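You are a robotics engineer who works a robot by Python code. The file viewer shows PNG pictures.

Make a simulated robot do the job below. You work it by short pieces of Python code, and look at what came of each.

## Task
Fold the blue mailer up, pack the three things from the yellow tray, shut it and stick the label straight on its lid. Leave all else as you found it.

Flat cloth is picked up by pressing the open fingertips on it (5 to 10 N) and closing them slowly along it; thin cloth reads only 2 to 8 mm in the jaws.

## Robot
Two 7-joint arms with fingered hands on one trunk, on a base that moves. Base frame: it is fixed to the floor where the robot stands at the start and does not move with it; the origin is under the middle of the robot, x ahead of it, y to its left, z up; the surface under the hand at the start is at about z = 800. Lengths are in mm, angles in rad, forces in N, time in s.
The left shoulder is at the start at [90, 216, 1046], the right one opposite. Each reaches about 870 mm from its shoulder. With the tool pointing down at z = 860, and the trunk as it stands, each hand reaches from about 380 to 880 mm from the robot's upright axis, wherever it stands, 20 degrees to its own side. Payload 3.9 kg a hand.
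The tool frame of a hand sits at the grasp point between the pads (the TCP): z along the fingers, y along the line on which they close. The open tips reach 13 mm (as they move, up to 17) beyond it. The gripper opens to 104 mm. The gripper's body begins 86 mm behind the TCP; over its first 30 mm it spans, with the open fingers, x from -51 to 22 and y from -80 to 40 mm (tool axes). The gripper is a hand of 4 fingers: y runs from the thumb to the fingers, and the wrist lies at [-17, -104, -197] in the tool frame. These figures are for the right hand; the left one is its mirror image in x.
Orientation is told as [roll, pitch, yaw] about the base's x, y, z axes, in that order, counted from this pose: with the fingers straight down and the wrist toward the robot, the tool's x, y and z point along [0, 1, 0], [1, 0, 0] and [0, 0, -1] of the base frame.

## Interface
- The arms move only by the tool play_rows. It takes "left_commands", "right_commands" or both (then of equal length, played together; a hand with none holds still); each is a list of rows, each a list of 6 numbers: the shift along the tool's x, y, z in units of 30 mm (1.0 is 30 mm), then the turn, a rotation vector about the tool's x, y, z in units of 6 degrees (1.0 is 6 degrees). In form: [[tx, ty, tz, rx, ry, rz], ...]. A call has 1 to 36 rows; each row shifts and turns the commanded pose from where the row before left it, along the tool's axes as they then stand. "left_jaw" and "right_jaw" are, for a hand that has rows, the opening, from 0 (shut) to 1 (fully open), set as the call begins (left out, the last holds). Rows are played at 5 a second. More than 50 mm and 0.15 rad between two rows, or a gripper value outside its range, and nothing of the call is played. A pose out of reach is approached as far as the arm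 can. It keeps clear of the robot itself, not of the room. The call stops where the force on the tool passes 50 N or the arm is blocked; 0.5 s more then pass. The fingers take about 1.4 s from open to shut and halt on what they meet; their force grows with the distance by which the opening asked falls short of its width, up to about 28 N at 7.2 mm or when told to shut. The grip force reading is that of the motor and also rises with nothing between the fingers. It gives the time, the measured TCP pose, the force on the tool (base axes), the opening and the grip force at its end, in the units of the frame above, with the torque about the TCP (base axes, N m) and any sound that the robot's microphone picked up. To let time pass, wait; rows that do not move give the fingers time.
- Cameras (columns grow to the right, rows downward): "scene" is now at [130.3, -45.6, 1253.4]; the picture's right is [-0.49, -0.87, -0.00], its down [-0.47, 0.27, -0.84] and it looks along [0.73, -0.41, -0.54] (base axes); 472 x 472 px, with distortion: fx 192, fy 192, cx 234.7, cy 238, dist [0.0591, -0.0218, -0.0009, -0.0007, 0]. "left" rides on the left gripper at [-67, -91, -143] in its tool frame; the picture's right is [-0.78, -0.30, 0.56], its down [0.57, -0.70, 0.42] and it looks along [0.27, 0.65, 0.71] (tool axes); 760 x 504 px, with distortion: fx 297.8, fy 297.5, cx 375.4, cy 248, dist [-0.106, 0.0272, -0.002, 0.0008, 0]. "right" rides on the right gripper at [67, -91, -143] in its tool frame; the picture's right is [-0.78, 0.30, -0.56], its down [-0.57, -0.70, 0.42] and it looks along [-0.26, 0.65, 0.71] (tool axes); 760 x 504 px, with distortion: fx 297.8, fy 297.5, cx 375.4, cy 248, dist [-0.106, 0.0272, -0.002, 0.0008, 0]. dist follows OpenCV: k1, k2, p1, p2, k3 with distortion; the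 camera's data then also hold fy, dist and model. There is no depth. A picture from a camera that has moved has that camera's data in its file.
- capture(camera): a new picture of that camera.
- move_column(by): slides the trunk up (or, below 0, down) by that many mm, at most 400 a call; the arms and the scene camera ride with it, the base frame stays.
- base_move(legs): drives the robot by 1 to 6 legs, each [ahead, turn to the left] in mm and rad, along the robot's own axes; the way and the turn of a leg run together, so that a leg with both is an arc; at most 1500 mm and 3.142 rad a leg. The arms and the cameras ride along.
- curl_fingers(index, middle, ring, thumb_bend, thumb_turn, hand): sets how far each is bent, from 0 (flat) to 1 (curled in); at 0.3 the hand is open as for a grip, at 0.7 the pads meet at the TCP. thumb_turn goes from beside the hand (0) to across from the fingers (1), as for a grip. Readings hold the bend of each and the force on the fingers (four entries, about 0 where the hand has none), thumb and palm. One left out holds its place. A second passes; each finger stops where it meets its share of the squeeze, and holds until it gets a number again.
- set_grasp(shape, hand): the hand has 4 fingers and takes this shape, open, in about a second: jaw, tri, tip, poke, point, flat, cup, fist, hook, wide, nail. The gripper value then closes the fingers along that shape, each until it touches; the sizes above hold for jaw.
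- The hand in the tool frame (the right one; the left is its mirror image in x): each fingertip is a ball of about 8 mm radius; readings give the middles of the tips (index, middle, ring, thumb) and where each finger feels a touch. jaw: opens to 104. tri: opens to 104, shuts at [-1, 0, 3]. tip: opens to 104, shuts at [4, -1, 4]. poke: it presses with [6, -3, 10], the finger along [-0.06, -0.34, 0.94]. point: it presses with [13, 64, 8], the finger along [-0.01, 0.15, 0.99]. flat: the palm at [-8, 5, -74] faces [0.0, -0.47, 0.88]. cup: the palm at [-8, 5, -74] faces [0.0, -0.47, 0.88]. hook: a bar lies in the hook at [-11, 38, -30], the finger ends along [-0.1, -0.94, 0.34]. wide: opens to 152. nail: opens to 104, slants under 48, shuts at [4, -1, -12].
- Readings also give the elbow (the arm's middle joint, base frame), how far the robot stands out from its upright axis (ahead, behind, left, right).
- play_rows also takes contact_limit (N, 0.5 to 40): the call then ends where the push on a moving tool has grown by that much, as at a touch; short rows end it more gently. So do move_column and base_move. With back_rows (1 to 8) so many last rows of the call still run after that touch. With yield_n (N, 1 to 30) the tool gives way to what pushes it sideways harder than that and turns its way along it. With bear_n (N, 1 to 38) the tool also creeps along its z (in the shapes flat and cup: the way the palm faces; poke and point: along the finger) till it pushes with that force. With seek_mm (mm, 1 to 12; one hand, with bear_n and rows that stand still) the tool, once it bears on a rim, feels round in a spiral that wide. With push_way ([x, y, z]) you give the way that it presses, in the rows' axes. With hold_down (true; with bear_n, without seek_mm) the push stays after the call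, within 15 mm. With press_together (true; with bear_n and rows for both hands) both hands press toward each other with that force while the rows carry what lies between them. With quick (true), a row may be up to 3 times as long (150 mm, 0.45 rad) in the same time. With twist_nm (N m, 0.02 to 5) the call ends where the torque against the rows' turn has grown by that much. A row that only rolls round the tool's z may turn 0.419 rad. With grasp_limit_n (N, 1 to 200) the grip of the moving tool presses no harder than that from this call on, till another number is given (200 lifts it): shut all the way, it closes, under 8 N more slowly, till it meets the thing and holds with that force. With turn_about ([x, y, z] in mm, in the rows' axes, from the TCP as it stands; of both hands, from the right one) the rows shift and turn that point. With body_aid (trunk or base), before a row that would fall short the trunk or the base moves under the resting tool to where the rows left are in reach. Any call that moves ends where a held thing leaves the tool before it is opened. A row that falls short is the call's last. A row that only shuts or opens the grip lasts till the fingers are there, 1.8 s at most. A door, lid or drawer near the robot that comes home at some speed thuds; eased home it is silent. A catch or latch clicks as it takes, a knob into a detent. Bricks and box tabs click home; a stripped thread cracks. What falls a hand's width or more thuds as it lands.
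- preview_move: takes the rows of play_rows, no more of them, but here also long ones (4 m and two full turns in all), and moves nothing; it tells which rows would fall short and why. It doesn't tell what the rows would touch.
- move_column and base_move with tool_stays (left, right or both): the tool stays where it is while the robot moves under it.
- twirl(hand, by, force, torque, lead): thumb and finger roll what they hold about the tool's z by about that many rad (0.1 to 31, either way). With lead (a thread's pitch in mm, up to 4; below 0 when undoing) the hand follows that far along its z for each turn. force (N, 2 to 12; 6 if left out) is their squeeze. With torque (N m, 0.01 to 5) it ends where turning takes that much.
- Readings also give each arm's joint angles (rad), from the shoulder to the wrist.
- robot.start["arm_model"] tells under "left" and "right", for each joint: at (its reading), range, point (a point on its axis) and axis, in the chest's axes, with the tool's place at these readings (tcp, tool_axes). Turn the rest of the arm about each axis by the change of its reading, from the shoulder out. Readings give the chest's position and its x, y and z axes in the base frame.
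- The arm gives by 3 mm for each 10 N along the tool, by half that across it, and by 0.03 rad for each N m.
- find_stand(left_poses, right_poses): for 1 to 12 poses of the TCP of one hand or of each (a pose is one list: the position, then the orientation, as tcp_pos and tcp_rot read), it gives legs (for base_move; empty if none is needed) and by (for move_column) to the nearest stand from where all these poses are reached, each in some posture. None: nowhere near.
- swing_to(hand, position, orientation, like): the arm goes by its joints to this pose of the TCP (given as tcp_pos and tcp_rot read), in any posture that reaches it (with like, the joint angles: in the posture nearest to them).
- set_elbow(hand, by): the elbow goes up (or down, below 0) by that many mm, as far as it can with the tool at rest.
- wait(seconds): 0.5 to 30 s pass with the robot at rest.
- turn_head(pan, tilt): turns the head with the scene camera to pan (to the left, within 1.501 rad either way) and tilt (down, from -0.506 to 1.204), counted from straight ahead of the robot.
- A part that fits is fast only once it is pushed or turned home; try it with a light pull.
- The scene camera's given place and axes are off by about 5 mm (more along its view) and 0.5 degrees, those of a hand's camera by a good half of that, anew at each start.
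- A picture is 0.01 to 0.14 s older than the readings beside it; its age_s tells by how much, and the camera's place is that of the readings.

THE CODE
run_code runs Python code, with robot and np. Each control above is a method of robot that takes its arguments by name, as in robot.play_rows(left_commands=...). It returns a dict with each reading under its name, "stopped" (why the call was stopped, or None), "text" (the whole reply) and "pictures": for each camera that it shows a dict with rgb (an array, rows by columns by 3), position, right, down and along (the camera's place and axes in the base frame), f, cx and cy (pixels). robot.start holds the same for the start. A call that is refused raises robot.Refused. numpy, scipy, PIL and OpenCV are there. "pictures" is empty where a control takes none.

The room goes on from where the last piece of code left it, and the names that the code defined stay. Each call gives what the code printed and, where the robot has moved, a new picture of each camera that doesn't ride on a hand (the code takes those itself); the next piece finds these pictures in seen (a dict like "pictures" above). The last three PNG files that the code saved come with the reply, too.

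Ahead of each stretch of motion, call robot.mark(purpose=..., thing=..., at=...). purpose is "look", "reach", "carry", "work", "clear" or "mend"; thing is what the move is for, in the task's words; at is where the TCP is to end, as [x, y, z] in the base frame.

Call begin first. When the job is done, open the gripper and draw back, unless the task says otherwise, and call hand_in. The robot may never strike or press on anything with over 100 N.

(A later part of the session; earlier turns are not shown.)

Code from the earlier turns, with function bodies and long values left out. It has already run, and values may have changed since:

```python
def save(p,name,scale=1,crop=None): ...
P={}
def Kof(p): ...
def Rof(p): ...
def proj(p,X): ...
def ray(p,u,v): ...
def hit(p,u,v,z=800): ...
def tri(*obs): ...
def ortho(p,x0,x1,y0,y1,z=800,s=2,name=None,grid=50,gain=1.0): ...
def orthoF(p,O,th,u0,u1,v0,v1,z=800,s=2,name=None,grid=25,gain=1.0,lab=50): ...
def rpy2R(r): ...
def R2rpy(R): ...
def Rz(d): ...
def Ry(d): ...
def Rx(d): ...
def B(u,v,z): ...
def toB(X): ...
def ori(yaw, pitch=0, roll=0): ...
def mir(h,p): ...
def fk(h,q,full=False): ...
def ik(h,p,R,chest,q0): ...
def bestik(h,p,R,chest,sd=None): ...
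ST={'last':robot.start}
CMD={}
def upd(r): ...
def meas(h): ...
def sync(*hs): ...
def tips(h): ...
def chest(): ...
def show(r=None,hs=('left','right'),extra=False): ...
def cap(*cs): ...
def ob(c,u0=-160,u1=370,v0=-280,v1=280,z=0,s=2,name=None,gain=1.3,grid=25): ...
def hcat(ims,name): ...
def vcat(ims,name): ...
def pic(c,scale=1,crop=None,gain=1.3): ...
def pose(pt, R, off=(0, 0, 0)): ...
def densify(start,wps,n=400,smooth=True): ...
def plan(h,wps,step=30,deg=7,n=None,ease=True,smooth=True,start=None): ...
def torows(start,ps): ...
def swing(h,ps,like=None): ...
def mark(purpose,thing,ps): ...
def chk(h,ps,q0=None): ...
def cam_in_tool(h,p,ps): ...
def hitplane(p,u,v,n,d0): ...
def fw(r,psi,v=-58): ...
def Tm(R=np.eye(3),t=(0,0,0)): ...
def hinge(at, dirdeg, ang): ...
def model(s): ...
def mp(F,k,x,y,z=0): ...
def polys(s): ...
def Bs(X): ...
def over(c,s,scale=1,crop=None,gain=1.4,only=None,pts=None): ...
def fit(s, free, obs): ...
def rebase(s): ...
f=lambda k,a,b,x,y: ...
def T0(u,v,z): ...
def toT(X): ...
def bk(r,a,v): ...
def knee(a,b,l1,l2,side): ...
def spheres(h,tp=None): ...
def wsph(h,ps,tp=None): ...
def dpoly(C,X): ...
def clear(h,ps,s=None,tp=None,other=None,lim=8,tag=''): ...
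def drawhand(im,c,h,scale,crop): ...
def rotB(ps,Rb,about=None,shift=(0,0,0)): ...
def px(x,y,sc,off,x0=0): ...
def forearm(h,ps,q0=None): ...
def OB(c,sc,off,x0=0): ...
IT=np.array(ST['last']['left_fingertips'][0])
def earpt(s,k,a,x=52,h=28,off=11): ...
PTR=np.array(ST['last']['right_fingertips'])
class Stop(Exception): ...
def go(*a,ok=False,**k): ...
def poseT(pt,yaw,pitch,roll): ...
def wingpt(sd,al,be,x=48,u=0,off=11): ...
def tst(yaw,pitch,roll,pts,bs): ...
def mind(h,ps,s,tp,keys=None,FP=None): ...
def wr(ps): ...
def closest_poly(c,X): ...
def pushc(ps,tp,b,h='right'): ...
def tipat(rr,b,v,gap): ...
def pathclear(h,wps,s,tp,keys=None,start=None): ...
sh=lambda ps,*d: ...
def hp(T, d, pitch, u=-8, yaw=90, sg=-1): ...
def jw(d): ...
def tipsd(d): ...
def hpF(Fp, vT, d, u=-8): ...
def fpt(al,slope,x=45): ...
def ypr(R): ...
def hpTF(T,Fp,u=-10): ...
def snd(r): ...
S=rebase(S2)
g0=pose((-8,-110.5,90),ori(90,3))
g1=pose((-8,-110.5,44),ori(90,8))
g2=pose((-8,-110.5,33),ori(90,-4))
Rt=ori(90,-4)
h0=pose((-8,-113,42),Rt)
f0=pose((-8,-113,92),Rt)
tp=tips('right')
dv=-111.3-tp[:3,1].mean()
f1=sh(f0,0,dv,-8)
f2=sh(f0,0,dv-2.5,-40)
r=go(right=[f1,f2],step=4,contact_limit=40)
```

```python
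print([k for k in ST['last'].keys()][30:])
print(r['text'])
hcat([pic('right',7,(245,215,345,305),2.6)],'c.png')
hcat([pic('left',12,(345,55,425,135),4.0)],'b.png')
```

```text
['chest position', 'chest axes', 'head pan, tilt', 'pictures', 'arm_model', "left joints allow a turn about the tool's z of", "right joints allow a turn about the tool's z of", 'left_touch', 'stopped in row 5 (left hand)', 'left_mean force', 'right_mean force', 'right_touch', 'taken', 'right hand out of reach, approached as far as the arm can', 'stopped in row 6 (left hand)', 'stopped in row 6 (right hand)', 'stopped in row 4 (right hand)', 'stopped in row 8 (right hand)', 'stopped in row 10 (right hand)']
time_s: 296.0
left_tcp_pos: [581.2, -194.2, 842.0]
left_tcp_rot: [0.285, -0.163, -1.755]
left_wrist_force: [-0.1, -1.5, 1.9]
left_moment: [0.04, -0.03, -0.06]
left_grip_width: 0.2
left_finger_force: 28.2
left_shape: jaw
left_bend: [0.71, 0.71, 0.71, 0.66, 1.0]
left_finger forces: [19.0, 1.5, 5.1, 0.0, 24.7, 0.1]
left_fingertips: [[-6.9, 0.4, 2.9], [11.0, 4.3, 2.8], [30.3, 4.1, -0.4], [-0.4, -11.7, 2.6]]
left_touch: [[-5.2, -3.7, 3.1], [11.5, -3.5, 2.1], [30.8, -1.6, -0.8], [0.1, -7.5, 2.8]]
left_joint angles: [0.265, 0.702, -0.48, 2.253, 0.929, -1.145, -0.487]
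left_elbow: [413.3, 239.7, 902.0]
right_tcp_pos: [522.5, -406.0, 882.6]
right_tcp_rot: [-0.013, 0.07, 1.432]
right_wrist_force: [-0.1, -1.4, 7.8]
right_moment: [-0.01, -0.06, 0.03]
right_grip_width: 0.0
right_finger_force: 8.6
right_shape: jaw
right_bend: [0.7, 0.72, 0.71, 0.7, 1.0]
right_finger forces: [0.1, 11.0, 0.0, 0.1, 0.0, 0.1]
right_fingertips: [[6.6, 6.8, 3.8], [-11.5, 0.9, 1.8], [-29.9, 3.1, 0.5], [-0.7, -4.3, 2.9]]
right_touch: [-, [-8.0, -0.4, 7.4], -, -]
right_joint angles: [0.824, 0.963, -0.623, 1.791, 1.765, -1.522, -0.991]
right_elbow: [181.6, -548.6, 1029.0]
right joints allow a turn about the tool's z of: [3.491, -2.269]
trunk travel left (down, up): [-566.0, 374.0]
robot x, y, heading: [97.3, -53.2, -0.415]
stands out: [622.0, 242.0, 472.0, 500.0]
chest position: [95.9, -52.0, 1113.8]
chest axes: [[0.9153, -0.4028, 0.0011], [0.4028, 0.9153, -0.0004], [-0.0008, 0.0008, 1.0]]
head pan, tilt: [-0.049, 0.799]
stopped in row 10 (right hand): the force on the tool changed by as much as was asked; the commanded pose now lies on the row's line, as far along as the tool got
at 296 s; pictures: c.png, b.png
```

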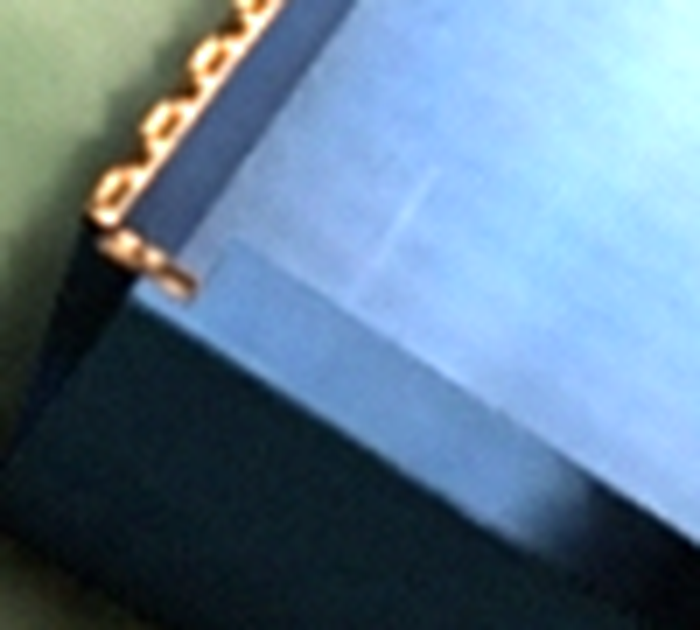

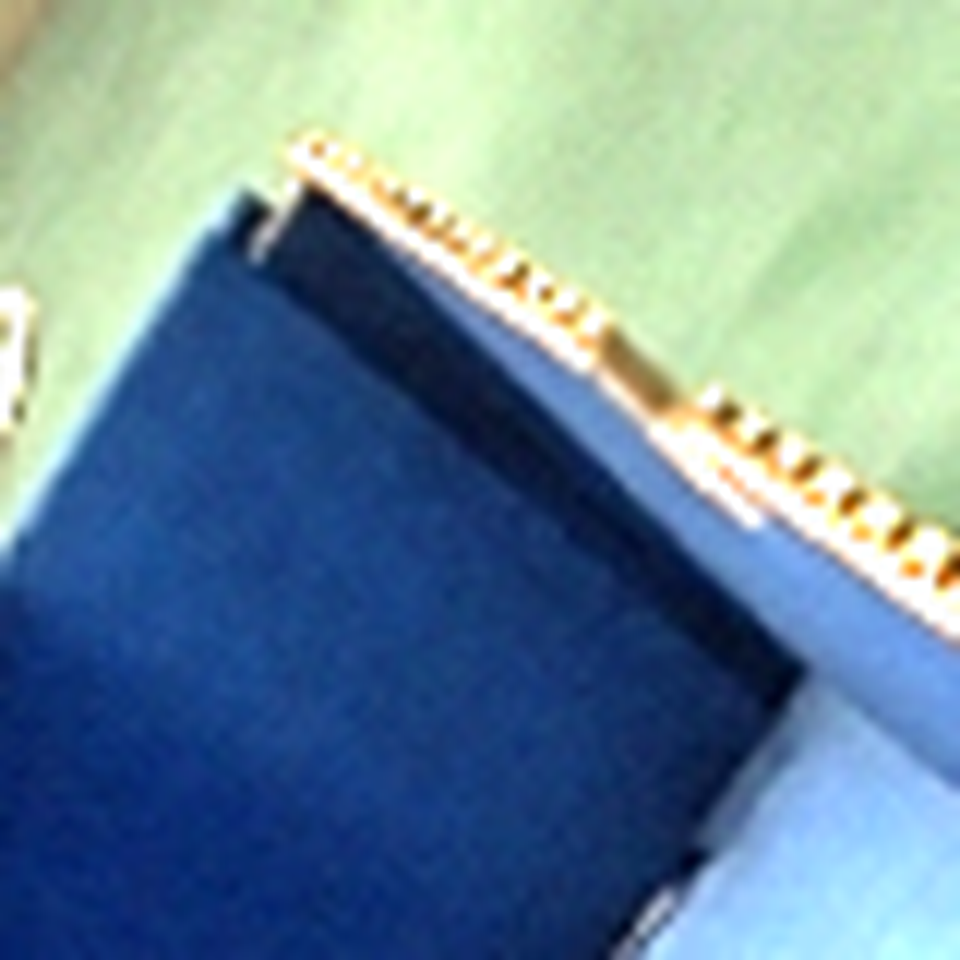

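```python
cap()
o2=OB('left',1,(0,0))
hcat([over('left',S,1.6,None,2.2,only=['base','oL','iL','f'])],'b.png');hcat([over('right',S,2,(150,60,660,460),1.9,only=['base','oR','f'])],'c.png')
S.update(b=84,oR=87,beL=92)
RP=ori(-84,-10,4)
lpre=pose((-15,-80,22),RP,IT); lend=pose((-15,-101,18),RP,IT)
lc=meas('left'); lup=sh(lc,-14,0,62)
lmid=pose((-12,-35,90),ori(-86,0,8),IT)
print(IT,toB(lpre[0]),toB(lmid[0]))
pathclear('left',[lup],S,tipsd(52),start=lc)
pathclear('left',[lmid,lpre],S,PTR,start=lup)
clear('left',lend,S,PTR,other=(meas('right'),None),lim=25);clear('left',lmid,S,PTR,other=(meas('right'),None),lim=25)
go(left=[lup,lmid,lpre,lend],preview=True)
```

```text
[-17.2  95.9 -24.3] [-6.5 19.9 16. ] [ 1.7 62.1 68.3]
{'feL': (19, 'thumb', 1), 'beL': (9, 'thumb', 0)}
{'base': (14, 'index2', 12), 'iR': (17, 'index2', 12), 'table': (16, '', 12)}
 left [-7. -1. 12.] ['table:index2 12', 'base:index2 10', 'feR:index2 2', 'beR:index2 14', 'oR:index2 6', 'sR:index1 16', 'iR:index2 -5', 'otherhand index1-index2 10']
 left [ 2. 62. 68.] ['otherhand index2-index1 29']
10 rows: every row is in reach
left fingertips at the last pose, as now bent (base frame): [[534.0, -293.0, 808.0], [552.0, -297.0, 809.0], [571.0, -299.0, 813.0], [542.0, -281.0, 812.0]]
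at 296 s; pictures: scene, b.png, c.png
```

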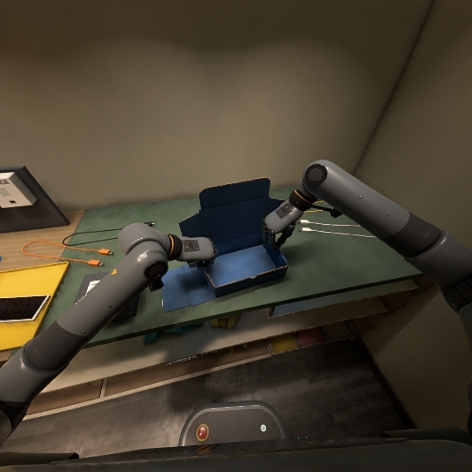

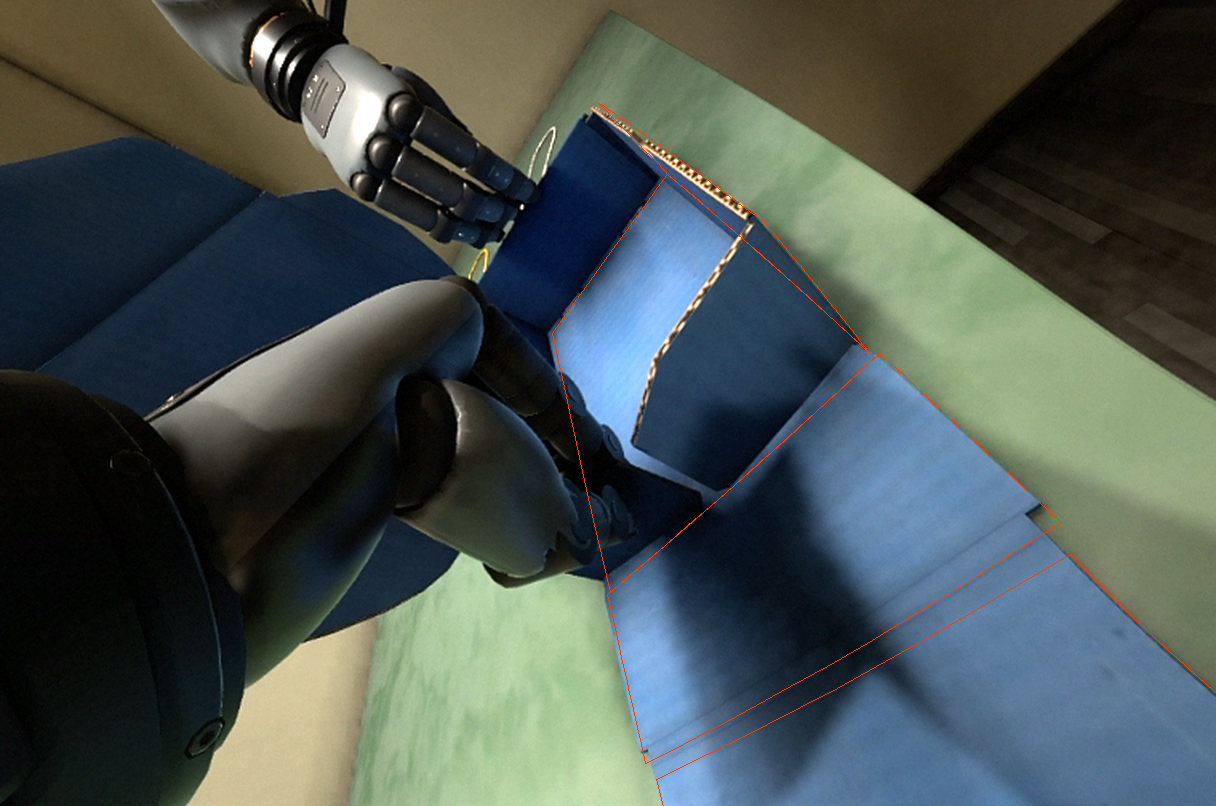

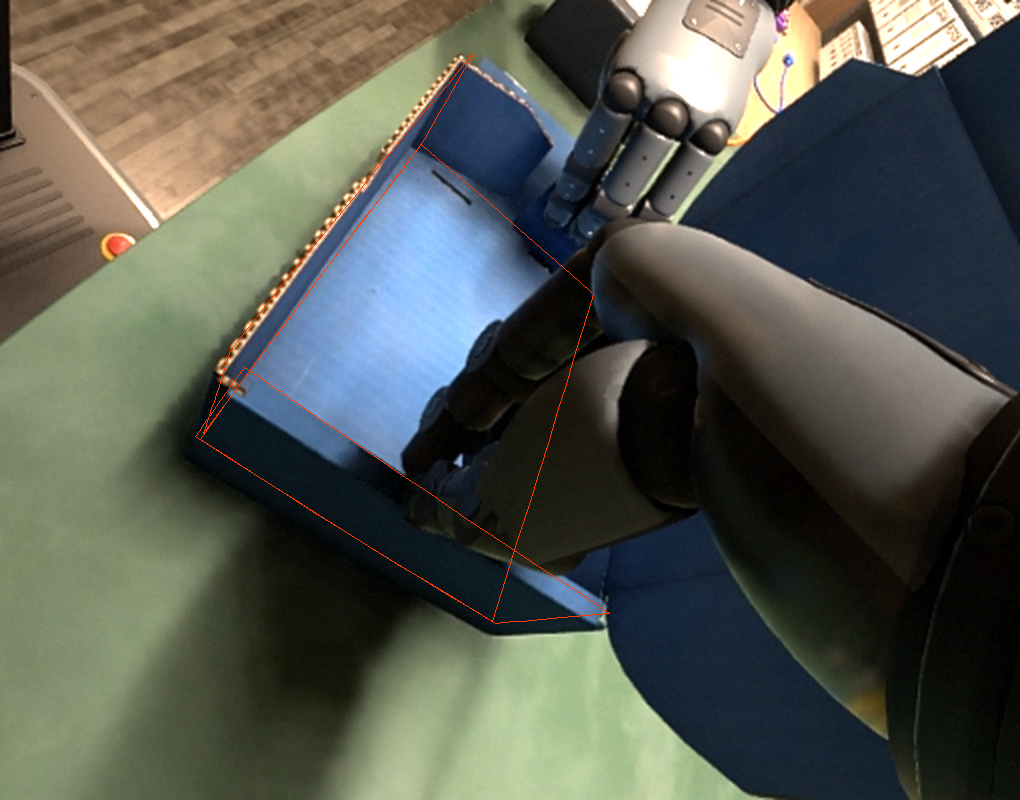

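```python
o2=OB('left',1.6,(0,0)); o3=OB('right',2,(150,60))
obs=[o2('oL',68.5,75.5,1041,505),o2('oL',68.5,-75.5,643,752),o2('f',67.5,110.5,594,107),o2('f',67.5,-110.5,752,215),o3('oR',0,-75.5,190,451),o3('oR',0,75.5,494,631),o3('f',67.5,110.5,224,370),o3('f',67.5,-110.5,462,60),o3('base',-73.5,113,415,149)]
S2=fit(dict(S),['u','v','yaw','f'],obs); S=rebase(S2)
RP=ori(-84,-10,4)
lpre=pose((-26,-84,22),RP,IT); lend=pose((-26,-104,18),RP,IT)
lmid=pose((-18,-35,90),ori(-86,0,8),IT)
clear('left',lend,S,PTR,other=(meas('right'),None),lim=25); print(tips('right'))
mark('clear','back-left ear of the blue mailer',lup)
sync('left')
go(left=plan('left',[CMD['left']],n=2,ease=False)+plan('left',[lup],step=22),raw=True,left_jaw=0.33,quiet=True)
mark('reach','right side wall of the blue mailer',lpre)
upd(robot.curl_fingers(index=0,middle=.9,ring=.9,thumb_bend=.9,thumb_turn=1,hand='left'))
r=go(left=[lmid,lpre],step=24);show(None,('right',))
cap();hcat([pic('left',5,(300,130,540,310),4.0)],'a.png');hcat([over('right',S,2,(150,60,660,460),1.9,only=['base','oR','f'])],'c.png')
```

```text
{'u': 1.3, 'v': -5.0, 'yaw': 0.4, 'f': 83.1} res [ 0.6 -1.1 -0.  -1.2  0.3 -2.   0.7 -0.2  1.  -0.   1.1  2.   0.8 -0.6  4.2 -1.   1.8  0.2]
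frame {'O': array([ 544.9, -297.9,  803. ]), 'th': -7.799999999999999}
 left [-18.  -4.  12.] ['table:index2 12', 'base:index2 10', 'feR:index2 -1', 'beR:index2 22', 'oR:index2 3', 'sR:index1 13', 'iR:index2 -8', 'otherhand index1-index2 8']
[[ -14.  -103.6   75.2]
 [   4.  -109.4   77.9]
 [  22.4 -107.1   79.3]
 [  -6.8 -114.6   77. ]]
t 302.2 stopped: None
   left joints allow a turn about the tool's z of : [1.745, -1.571]
left tcpB [-15.5  15.   14.1] err [ 2.  -0.9 -1.9] 0.2deg F [-0.3  0.3 -0.7] w 58.0 ff [0.0, 0.0, 0.0, 0.0, 0.0, 0.0] q [ 0.67  0.45 -0.83  1.97  0.79 -1.48  0.  ]
   tips [[-23.9, -87.4, 22.6], [-7.5, 22.0, 54.1], [8.3, 25.7, 60.7], [-22.3, -13.8, 27.8]] elbow [-128.  401.  114.]
right tcpB [  -7.6 -110.4   79.2] err [-0.1 -0.3 -0.4] 0.4deg F [-0.3 -0.3  8.7] w 0.0 ff [0.0, 0.0, 0.0, 0.1, 0.1, 0.0] q [ 0.82  0.96 -0.62  1.79  1.76 -1.52 -0.99]
   tips [[-15.0, -103.3, 74.4], [4.0, -109.7, 77.6], [21.7, -109.1, 79.9], [-7.5, -111.7, 78.3]] elbow [-328. -299.  226.]
at 302 s; pictures: scene, a.png, c.png
```

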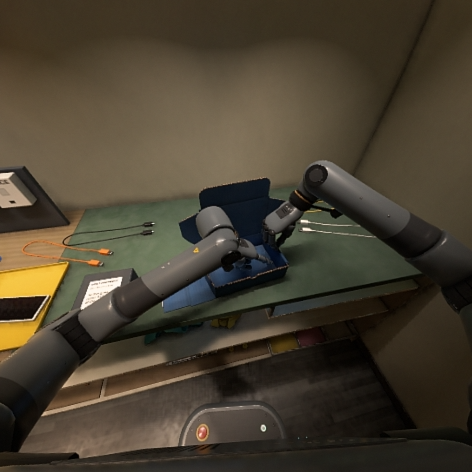

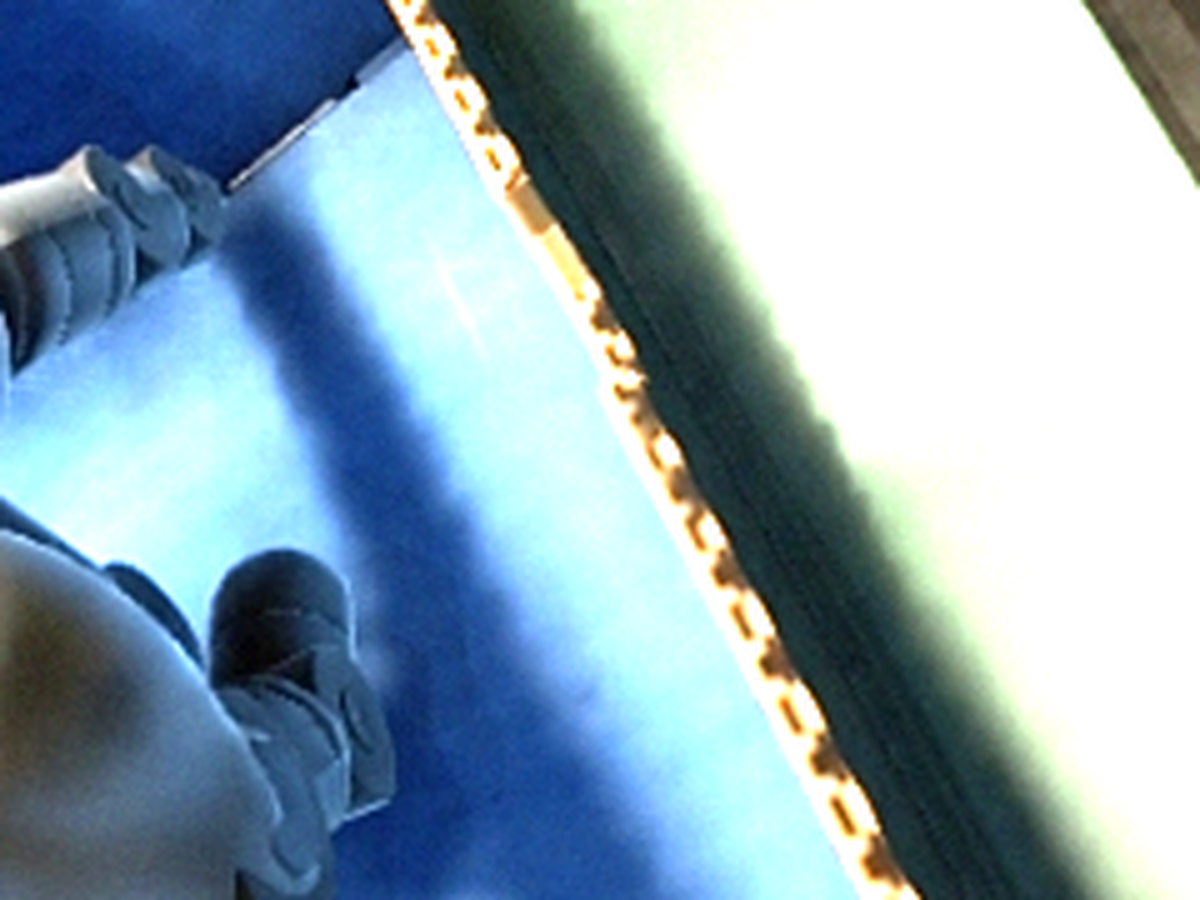

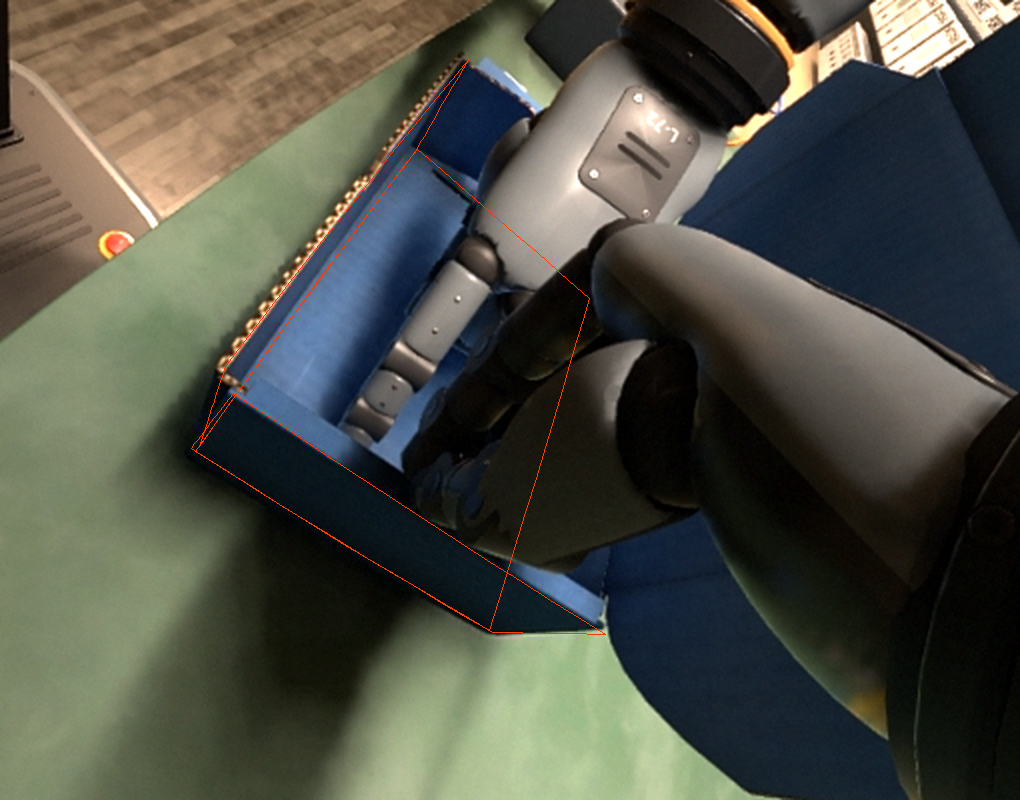

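```python
cr=(335,125,395,175)
ims=[]
acc=[np.asarray(robot.capture(camera='left')['pictures']['left']['rgb']).astype(float) for i in range(6)]
pa=dict(P['left']);pa['rgb']=np.mean(acc,0)
hcat([pic(pa,18,cr,3.0)],'a.png')
o=OB('left',18,cr[:2])
im=over(pa,dict(S,oR=90,iR=180),18,cr,3.0,only=['iR'],pts=np.array([[-55,-104.5,0],[-25,-104.5,0],[-55,-109,0],[-52,-104.5,2],[-27,-104.5,2]]));hcat([im],'b.png')
```

```text
at 302 s; pictures: a.png, b.png
```

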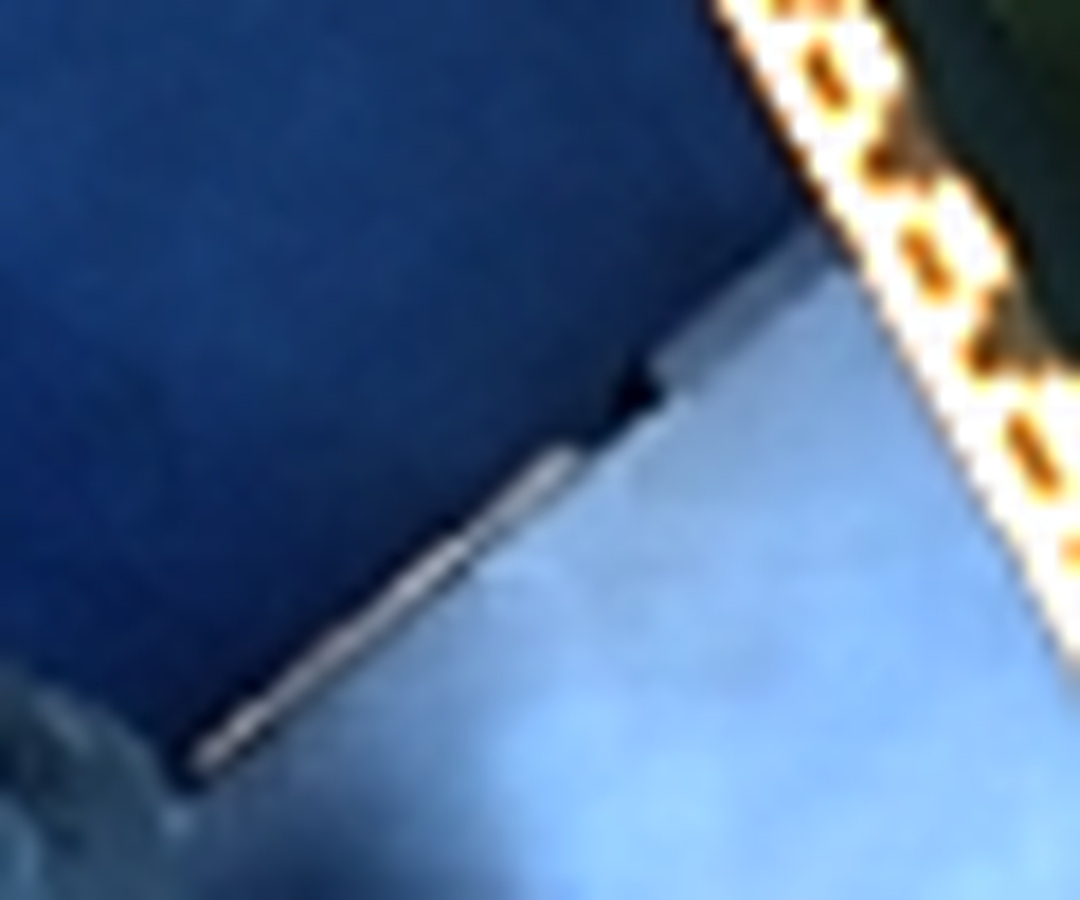

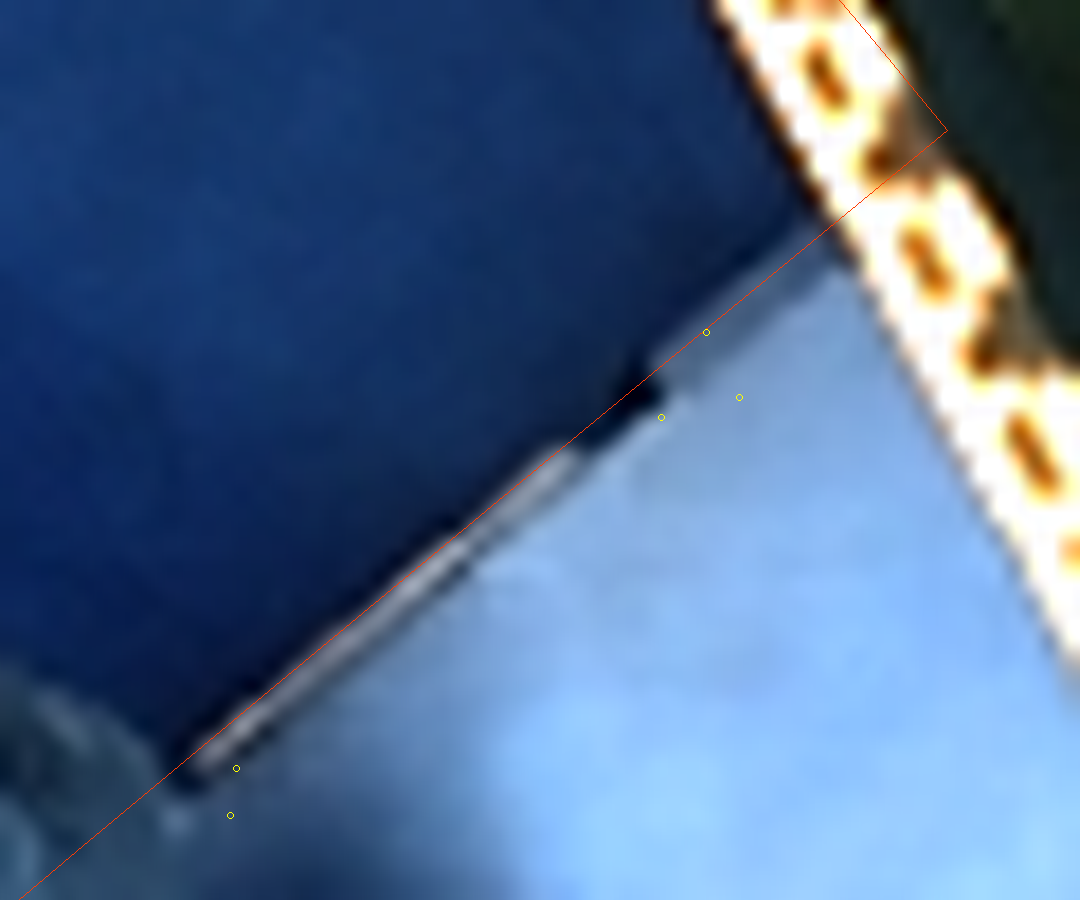

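```python
sync('left')
mark('work','right side wall of the blue mailer',sh(CMD['left'],0,-12,-2))
r=go(right=[sh(CMD['right'],0,1.5,-6)],step=3,quiet=True,ok=True);snd(r)
r=go(left=[sh(CMD['left'],0,-20,-2)],step=2.5,contact_limit=7);snd(r);show(None,('right',))
cap('left');hcat([pic('left',12,(320,115,410,195),3.0)],'a.png')
```

```text
SOUND: []
t 306.4 stopped: stopped in row 11 (left hand): the force on the tool changed by as much as was asked; the commanded pose now lies on the row's line, as far along as the tool got
   left_touch : [[-13.3, 105.2, -26.1], None, None, None]
   left joints allow a turn about the tool's z of : [1.571, -1.571]
   stopped in row 11 (left hand) : the force on the tool changed by as much as was asked; the commanded pose now lies on the row's line, as far along as the tool got
left tcpB [-16.4   0.2  13.7] err [0. 0. 0.] 0.0deg F [ 0.4  3.1 -1.1] w 56.3 ff [2.8, 0.0, 0.0, 0.0, 0.1, 0.0] q [ 0.7   0.41 -0.85  1.92  0.78 -1.47  0.01]
   tips [[-23.8, -99.3, 20.3], [-8.2, 7.2, 53.7], [7.6, 10.9, 60.3], [-23.1, -28.6, 27.4]] elbow [-121.  382.  118.]
SOUND: []
right tcpB [  -3.6 -110.1   80. ] err [ 3.9 -1.5  6.4] 0.9deg F [ 1.1 -2.4  3.6] w 0.0 ff [0.0, 0.1, 0.1, 0.0, 0.0, 0.0] q [ 0.82  0.96 -0.62  1.8   1.75 -1.51 -0.99]
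   tips [[-10.0, -104.8, 75.1], [8.0, -109.3, 78.4], [25.4, -109.8, 83.3], [-3.1, -109.5, 79.2]] elbow [-327. -299.  225.]
at 306 s; pictures: scene, a.png
```

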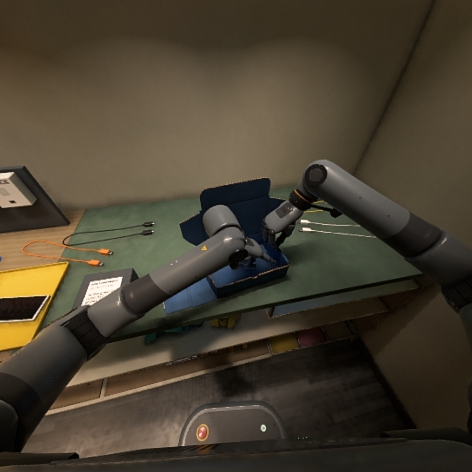

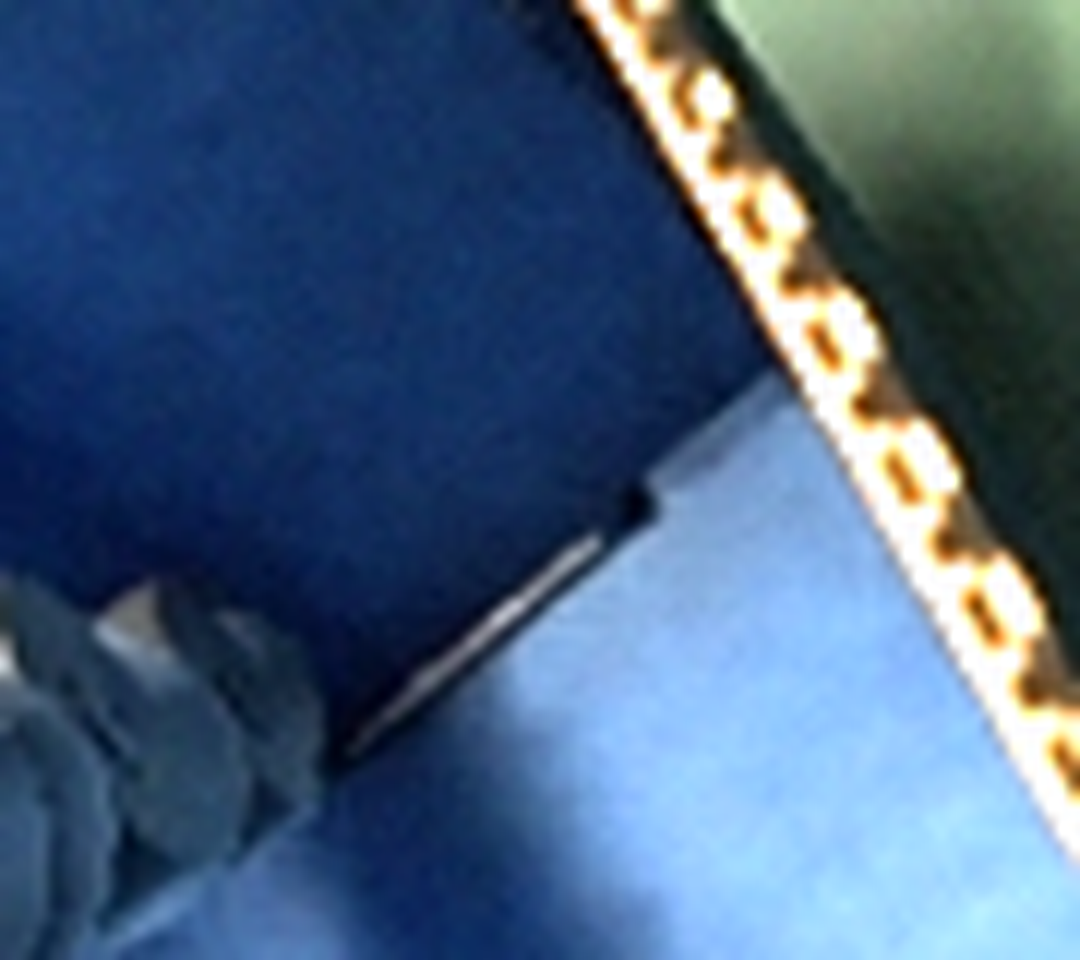

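```python
sync('left','right')
r=go(left=[sh(CMD['left'],0,-4,0)],right=[sh(CMD['right'],0,2,-19)],n=7,hold=2,ok=True);snd(r)
acc=[np.asarray(robot.capture(camera='left')['pictures']['left']['rgb']).astype(float) for i in range(4)]
cap();pa=dict(P['left']);pa['rgb']=np.mean(acc,0)
hcat([pic(pa,12,(320,115,410,195),3.0)],'a.png');hcat([pic('left',3,(150,0,500,250),2.5)],'b.png');hcat([pic('right',3,(200,150,520,400),1.9)],'c.png')
```

```text
t 308.3 stopped: None
   left_mean force : [2.54, 6.02, 2.02]
   left_touch : [[-13.2, 105.0, -21.5], None, None, None]
   right_mean force : [-2.56, -9.39, 39.32]
   right_touch : [None, None, None, [0.4, -2.3, 6.8]]
   left joints allow a turn about the tool's z of : [1.745, -1.571]
   right joints allow a turn about the tool's z of : [1.92, -1.92]
left tcpB [-17.4  -2.8  14.9] err [-1.   1.   1.2] 0.6deg F [2.4 6.3 2.5] w 54.9 ff [6.3, 0.0, 0.1, 0.0, 0.1, 0.1] q [ 0.7   0.4  -0.85  1.91  0.78 -1.46  0.01]
   tips [[-23.9, -99.9, 20.3], [-9.3, 4.6, 54.8], [6.4, 8.5, 61.4], [-24.0, -31.5, 28.8]] elbow [-124.  382.  118.]
right tcpB [  -3.8 -109.9   79.7] err [-0.2 -1.8 18.7] 1.2deg F [-1.3 -9.5 40.4] w 0.0 ff [0.1, 0.0, 0.0, 0.0, 68.6, 0.0] q [ 0.82  0.96 -0.62  1.8   1.73 -1.51 -0.99]
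   tips [[-10.2, -104.7, 74.6], [7.8, -109.2, 78.3], [25.1, -109.8, 83.4], [-3.4, -109.4, 78.9]] elbow [-323. -299.  224.]
SOUND: []
at 308 s; pictures: scene, a.png, b.png, c.png
```

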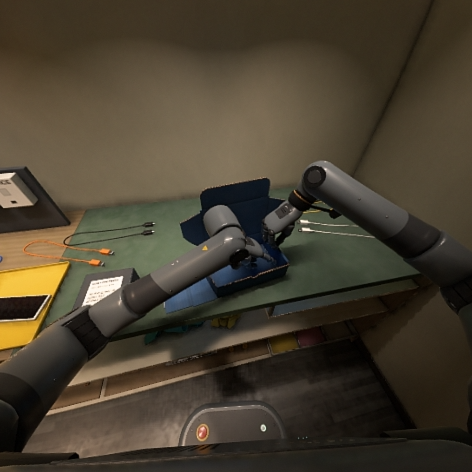

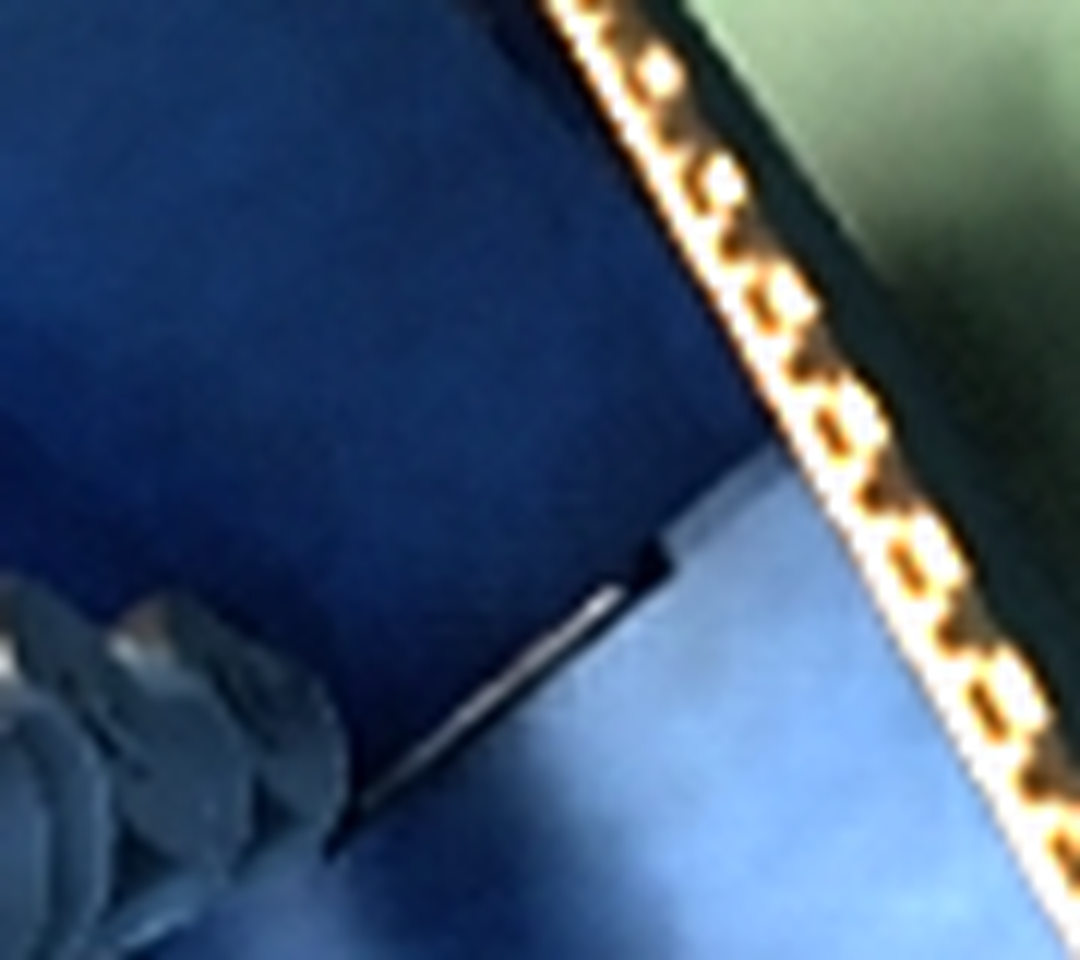

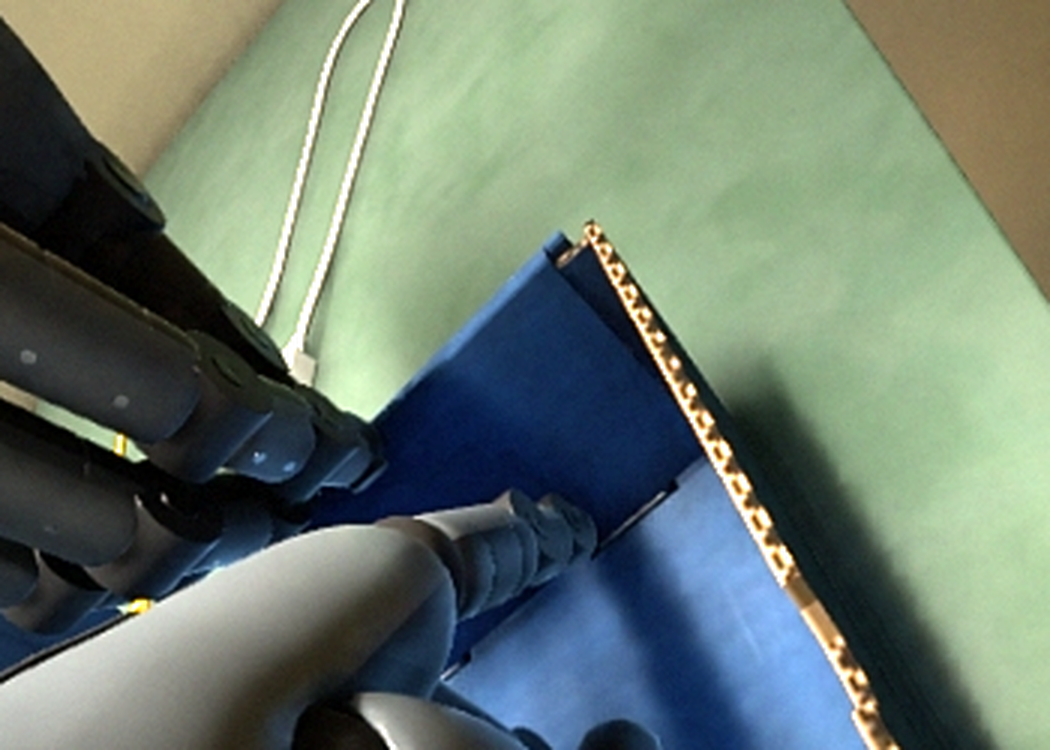

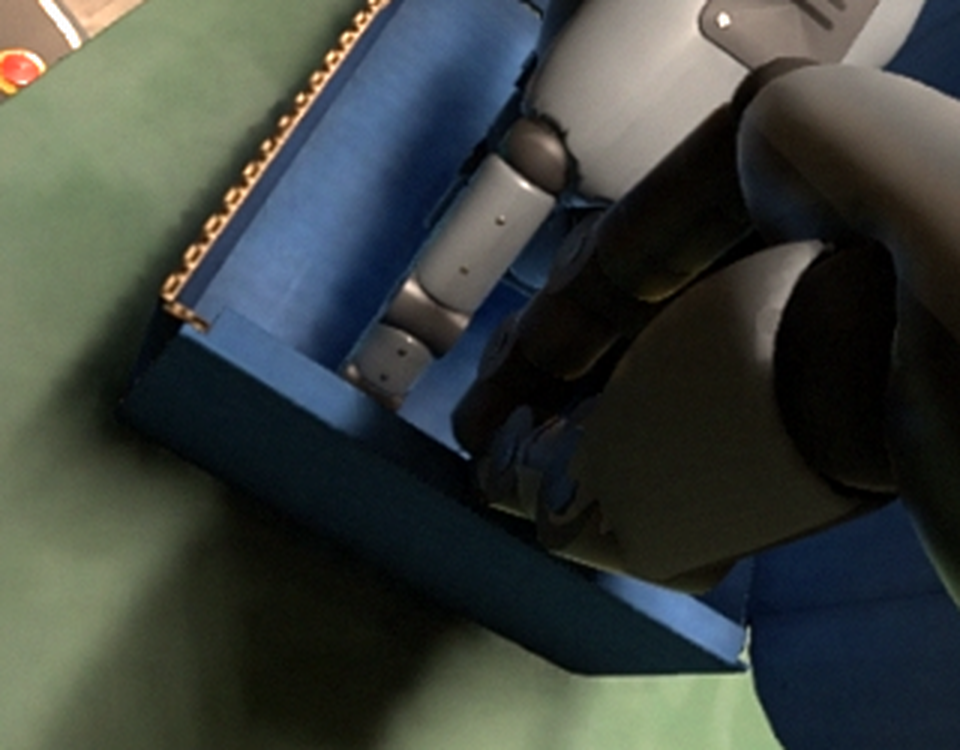

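```python
def avg(c,n=8):
    ps=[robot.capture(camera=c)['pictures'][c] for i in range(n)];p=dict(ps[-1]);p['rgb']=np.mean([np.asarray(q['rgb']).astype(float) for q in ps],0);return p
PL=avg('left');PR=avg('right')
hcat([pic(PL,20,(315,62,365,107),2.6)],'a.png');hcat([pic(PR,20,(245,235,295,280),2.4)],'b.png');hcat([pic(PR,16,(405,330,465,385),2.6)],'c.png')
print(toB(PL['position']),toB(PR['position']))
```

```text
[-101.3   55.6  163.8] [ -78.8 -187.6  226.3]
at 308 s; pictures: a.png, b.png, c.png
```

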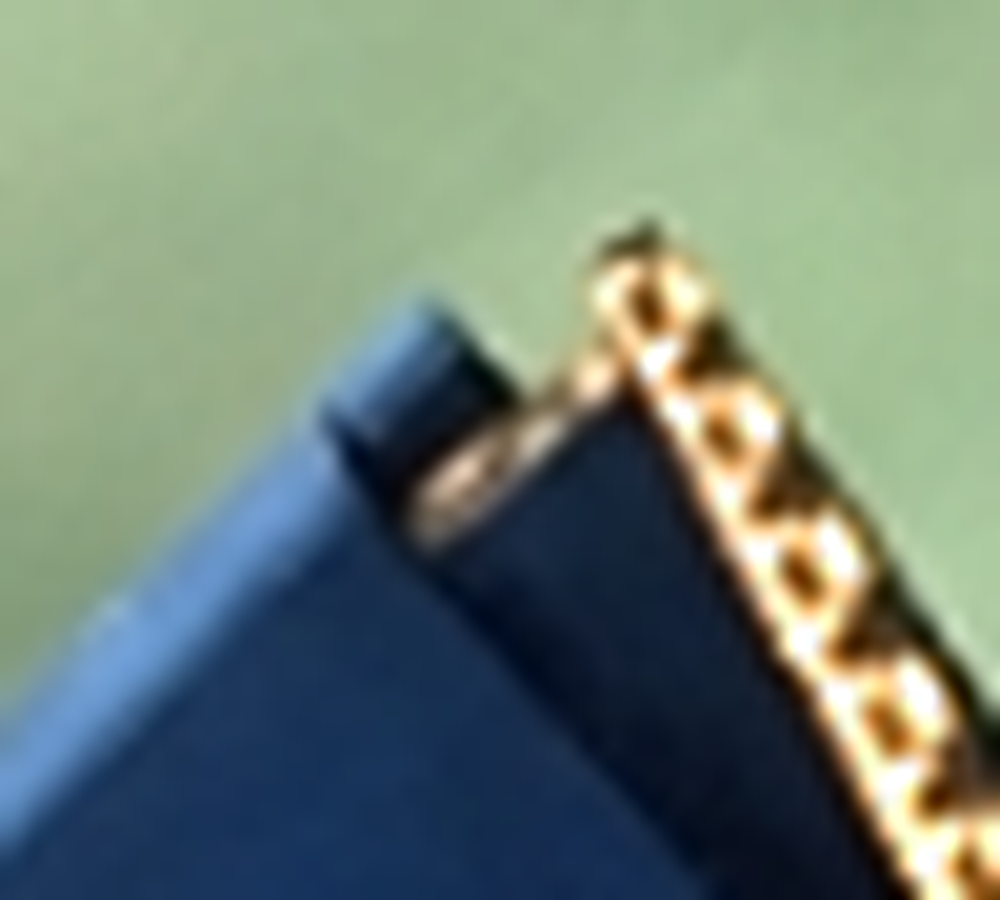

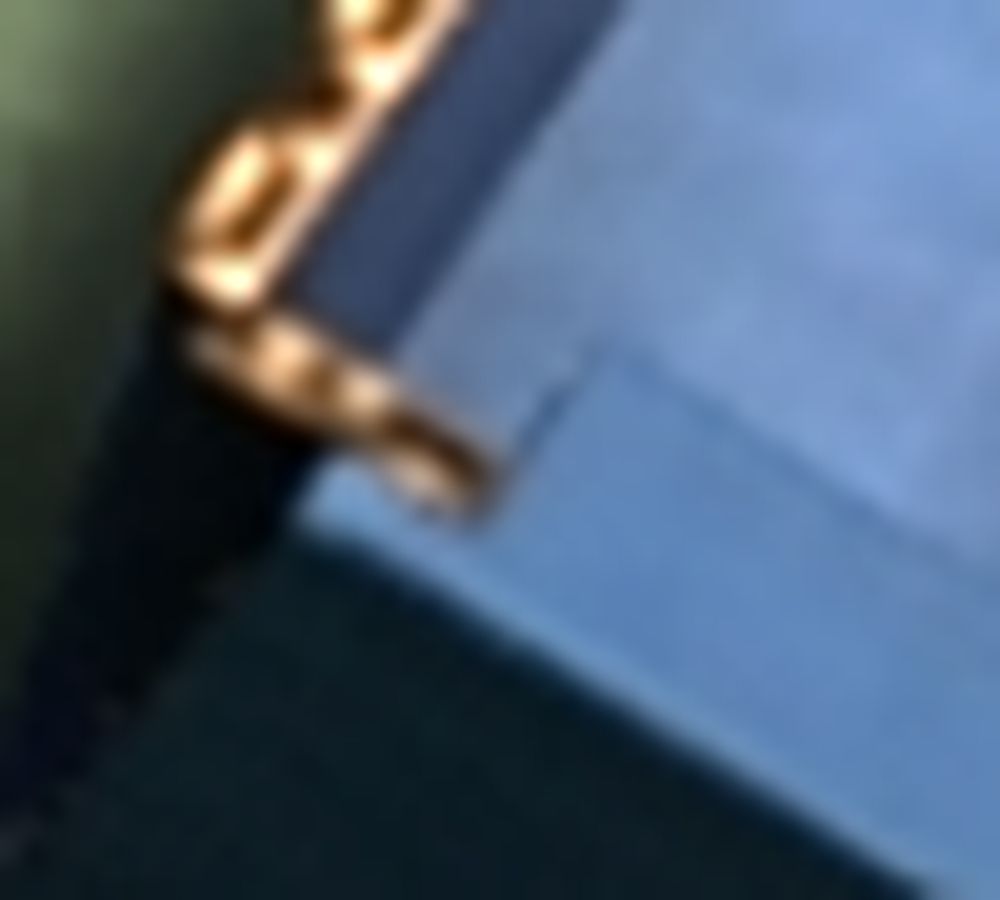

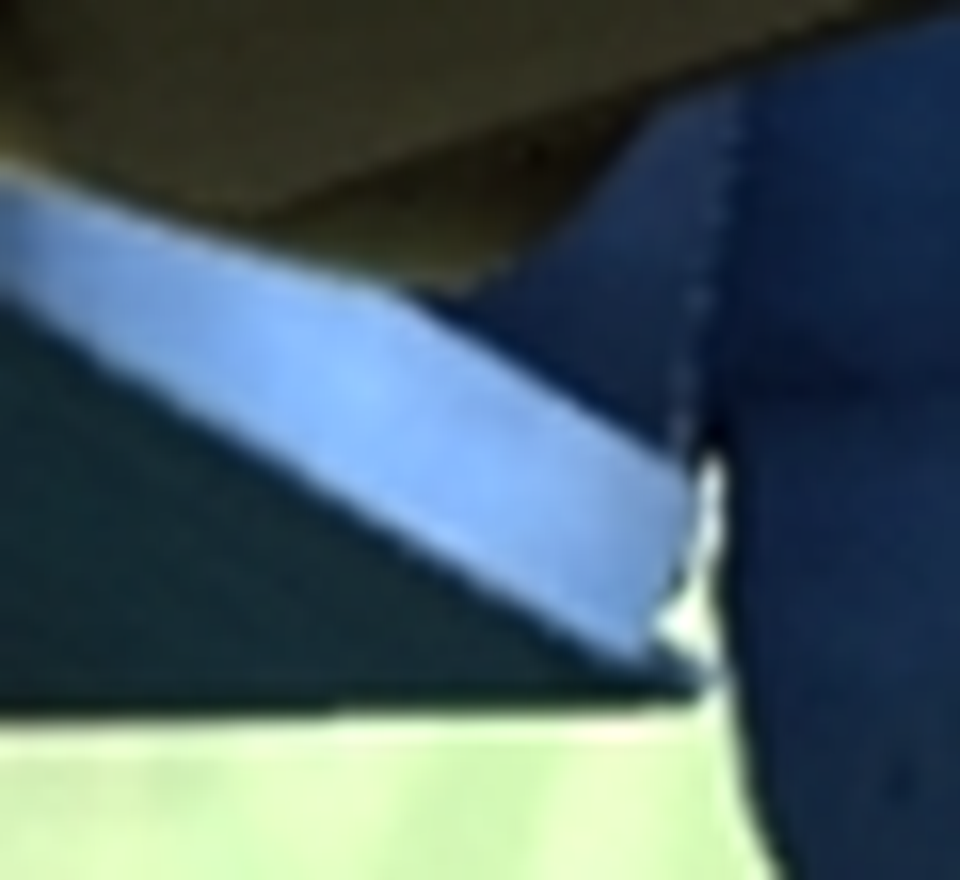

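```python
def touches(h):
    p,R=meas(h);return [None if t is None else toB(p+R@np.array(t)).round(1) for t in r[h+'_touch']]
print(touches('left'),touches('right'))
pts={}
pts['outer_corner']=tri([(PL,*px(425,305,20,(315,62))),(PR,*px(300,520,20,(245,235)))]) if False else None
```

```text
[array([ -20. , -110.7,   17.7]), None, None, None] [None, None, None, array([  -3.9, -112.8,   73.1])]
at 308 s; pictures: none, as the robot has not moved
```

```python
for nm,a,b in (('outer corner',(432,312),(305,510)),('inner corner',(362,495),(598,350)),('front wall corner',(648,232),(165,255))):
    X,e=tri((PL,*px(*a,20,(315,62))),(PR,*px(*b,20,(245,235))));print(nm,toB(X).round(1),e)
for nm,p,uv in (('slot front end near',PL,px(678,572,12,(320,115))),('floor line',PL,px(790,485,12,(320,115)))):
    print(nm,toB(hit(p,*uv,803)).round(1))
print('outer foot', toB(hit(PR,*px(122,405,3,(200,150)),802)).round(1), toB(hit(PR,*px(572,674,3,(200,150)),802)).round(1))
```

```text
outer corner [ -72.8 -119.8   66.4] [1.8, 1.8]
inner corner [ -69.  -111.6   68.3] [1.7, 1.7]
front wall corner [ -79.8 -115.7   65.9] [1.9, 1.9]
slot front end near [ -50.5 -109.1    0. ]
floor line [ -59.6 -109.     0. ]
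outer foot [ -74.  -116.4   -1. ] [  75.  -114.9   -1. ]
at 308 s; pictures: none, as the robot has not moved
```

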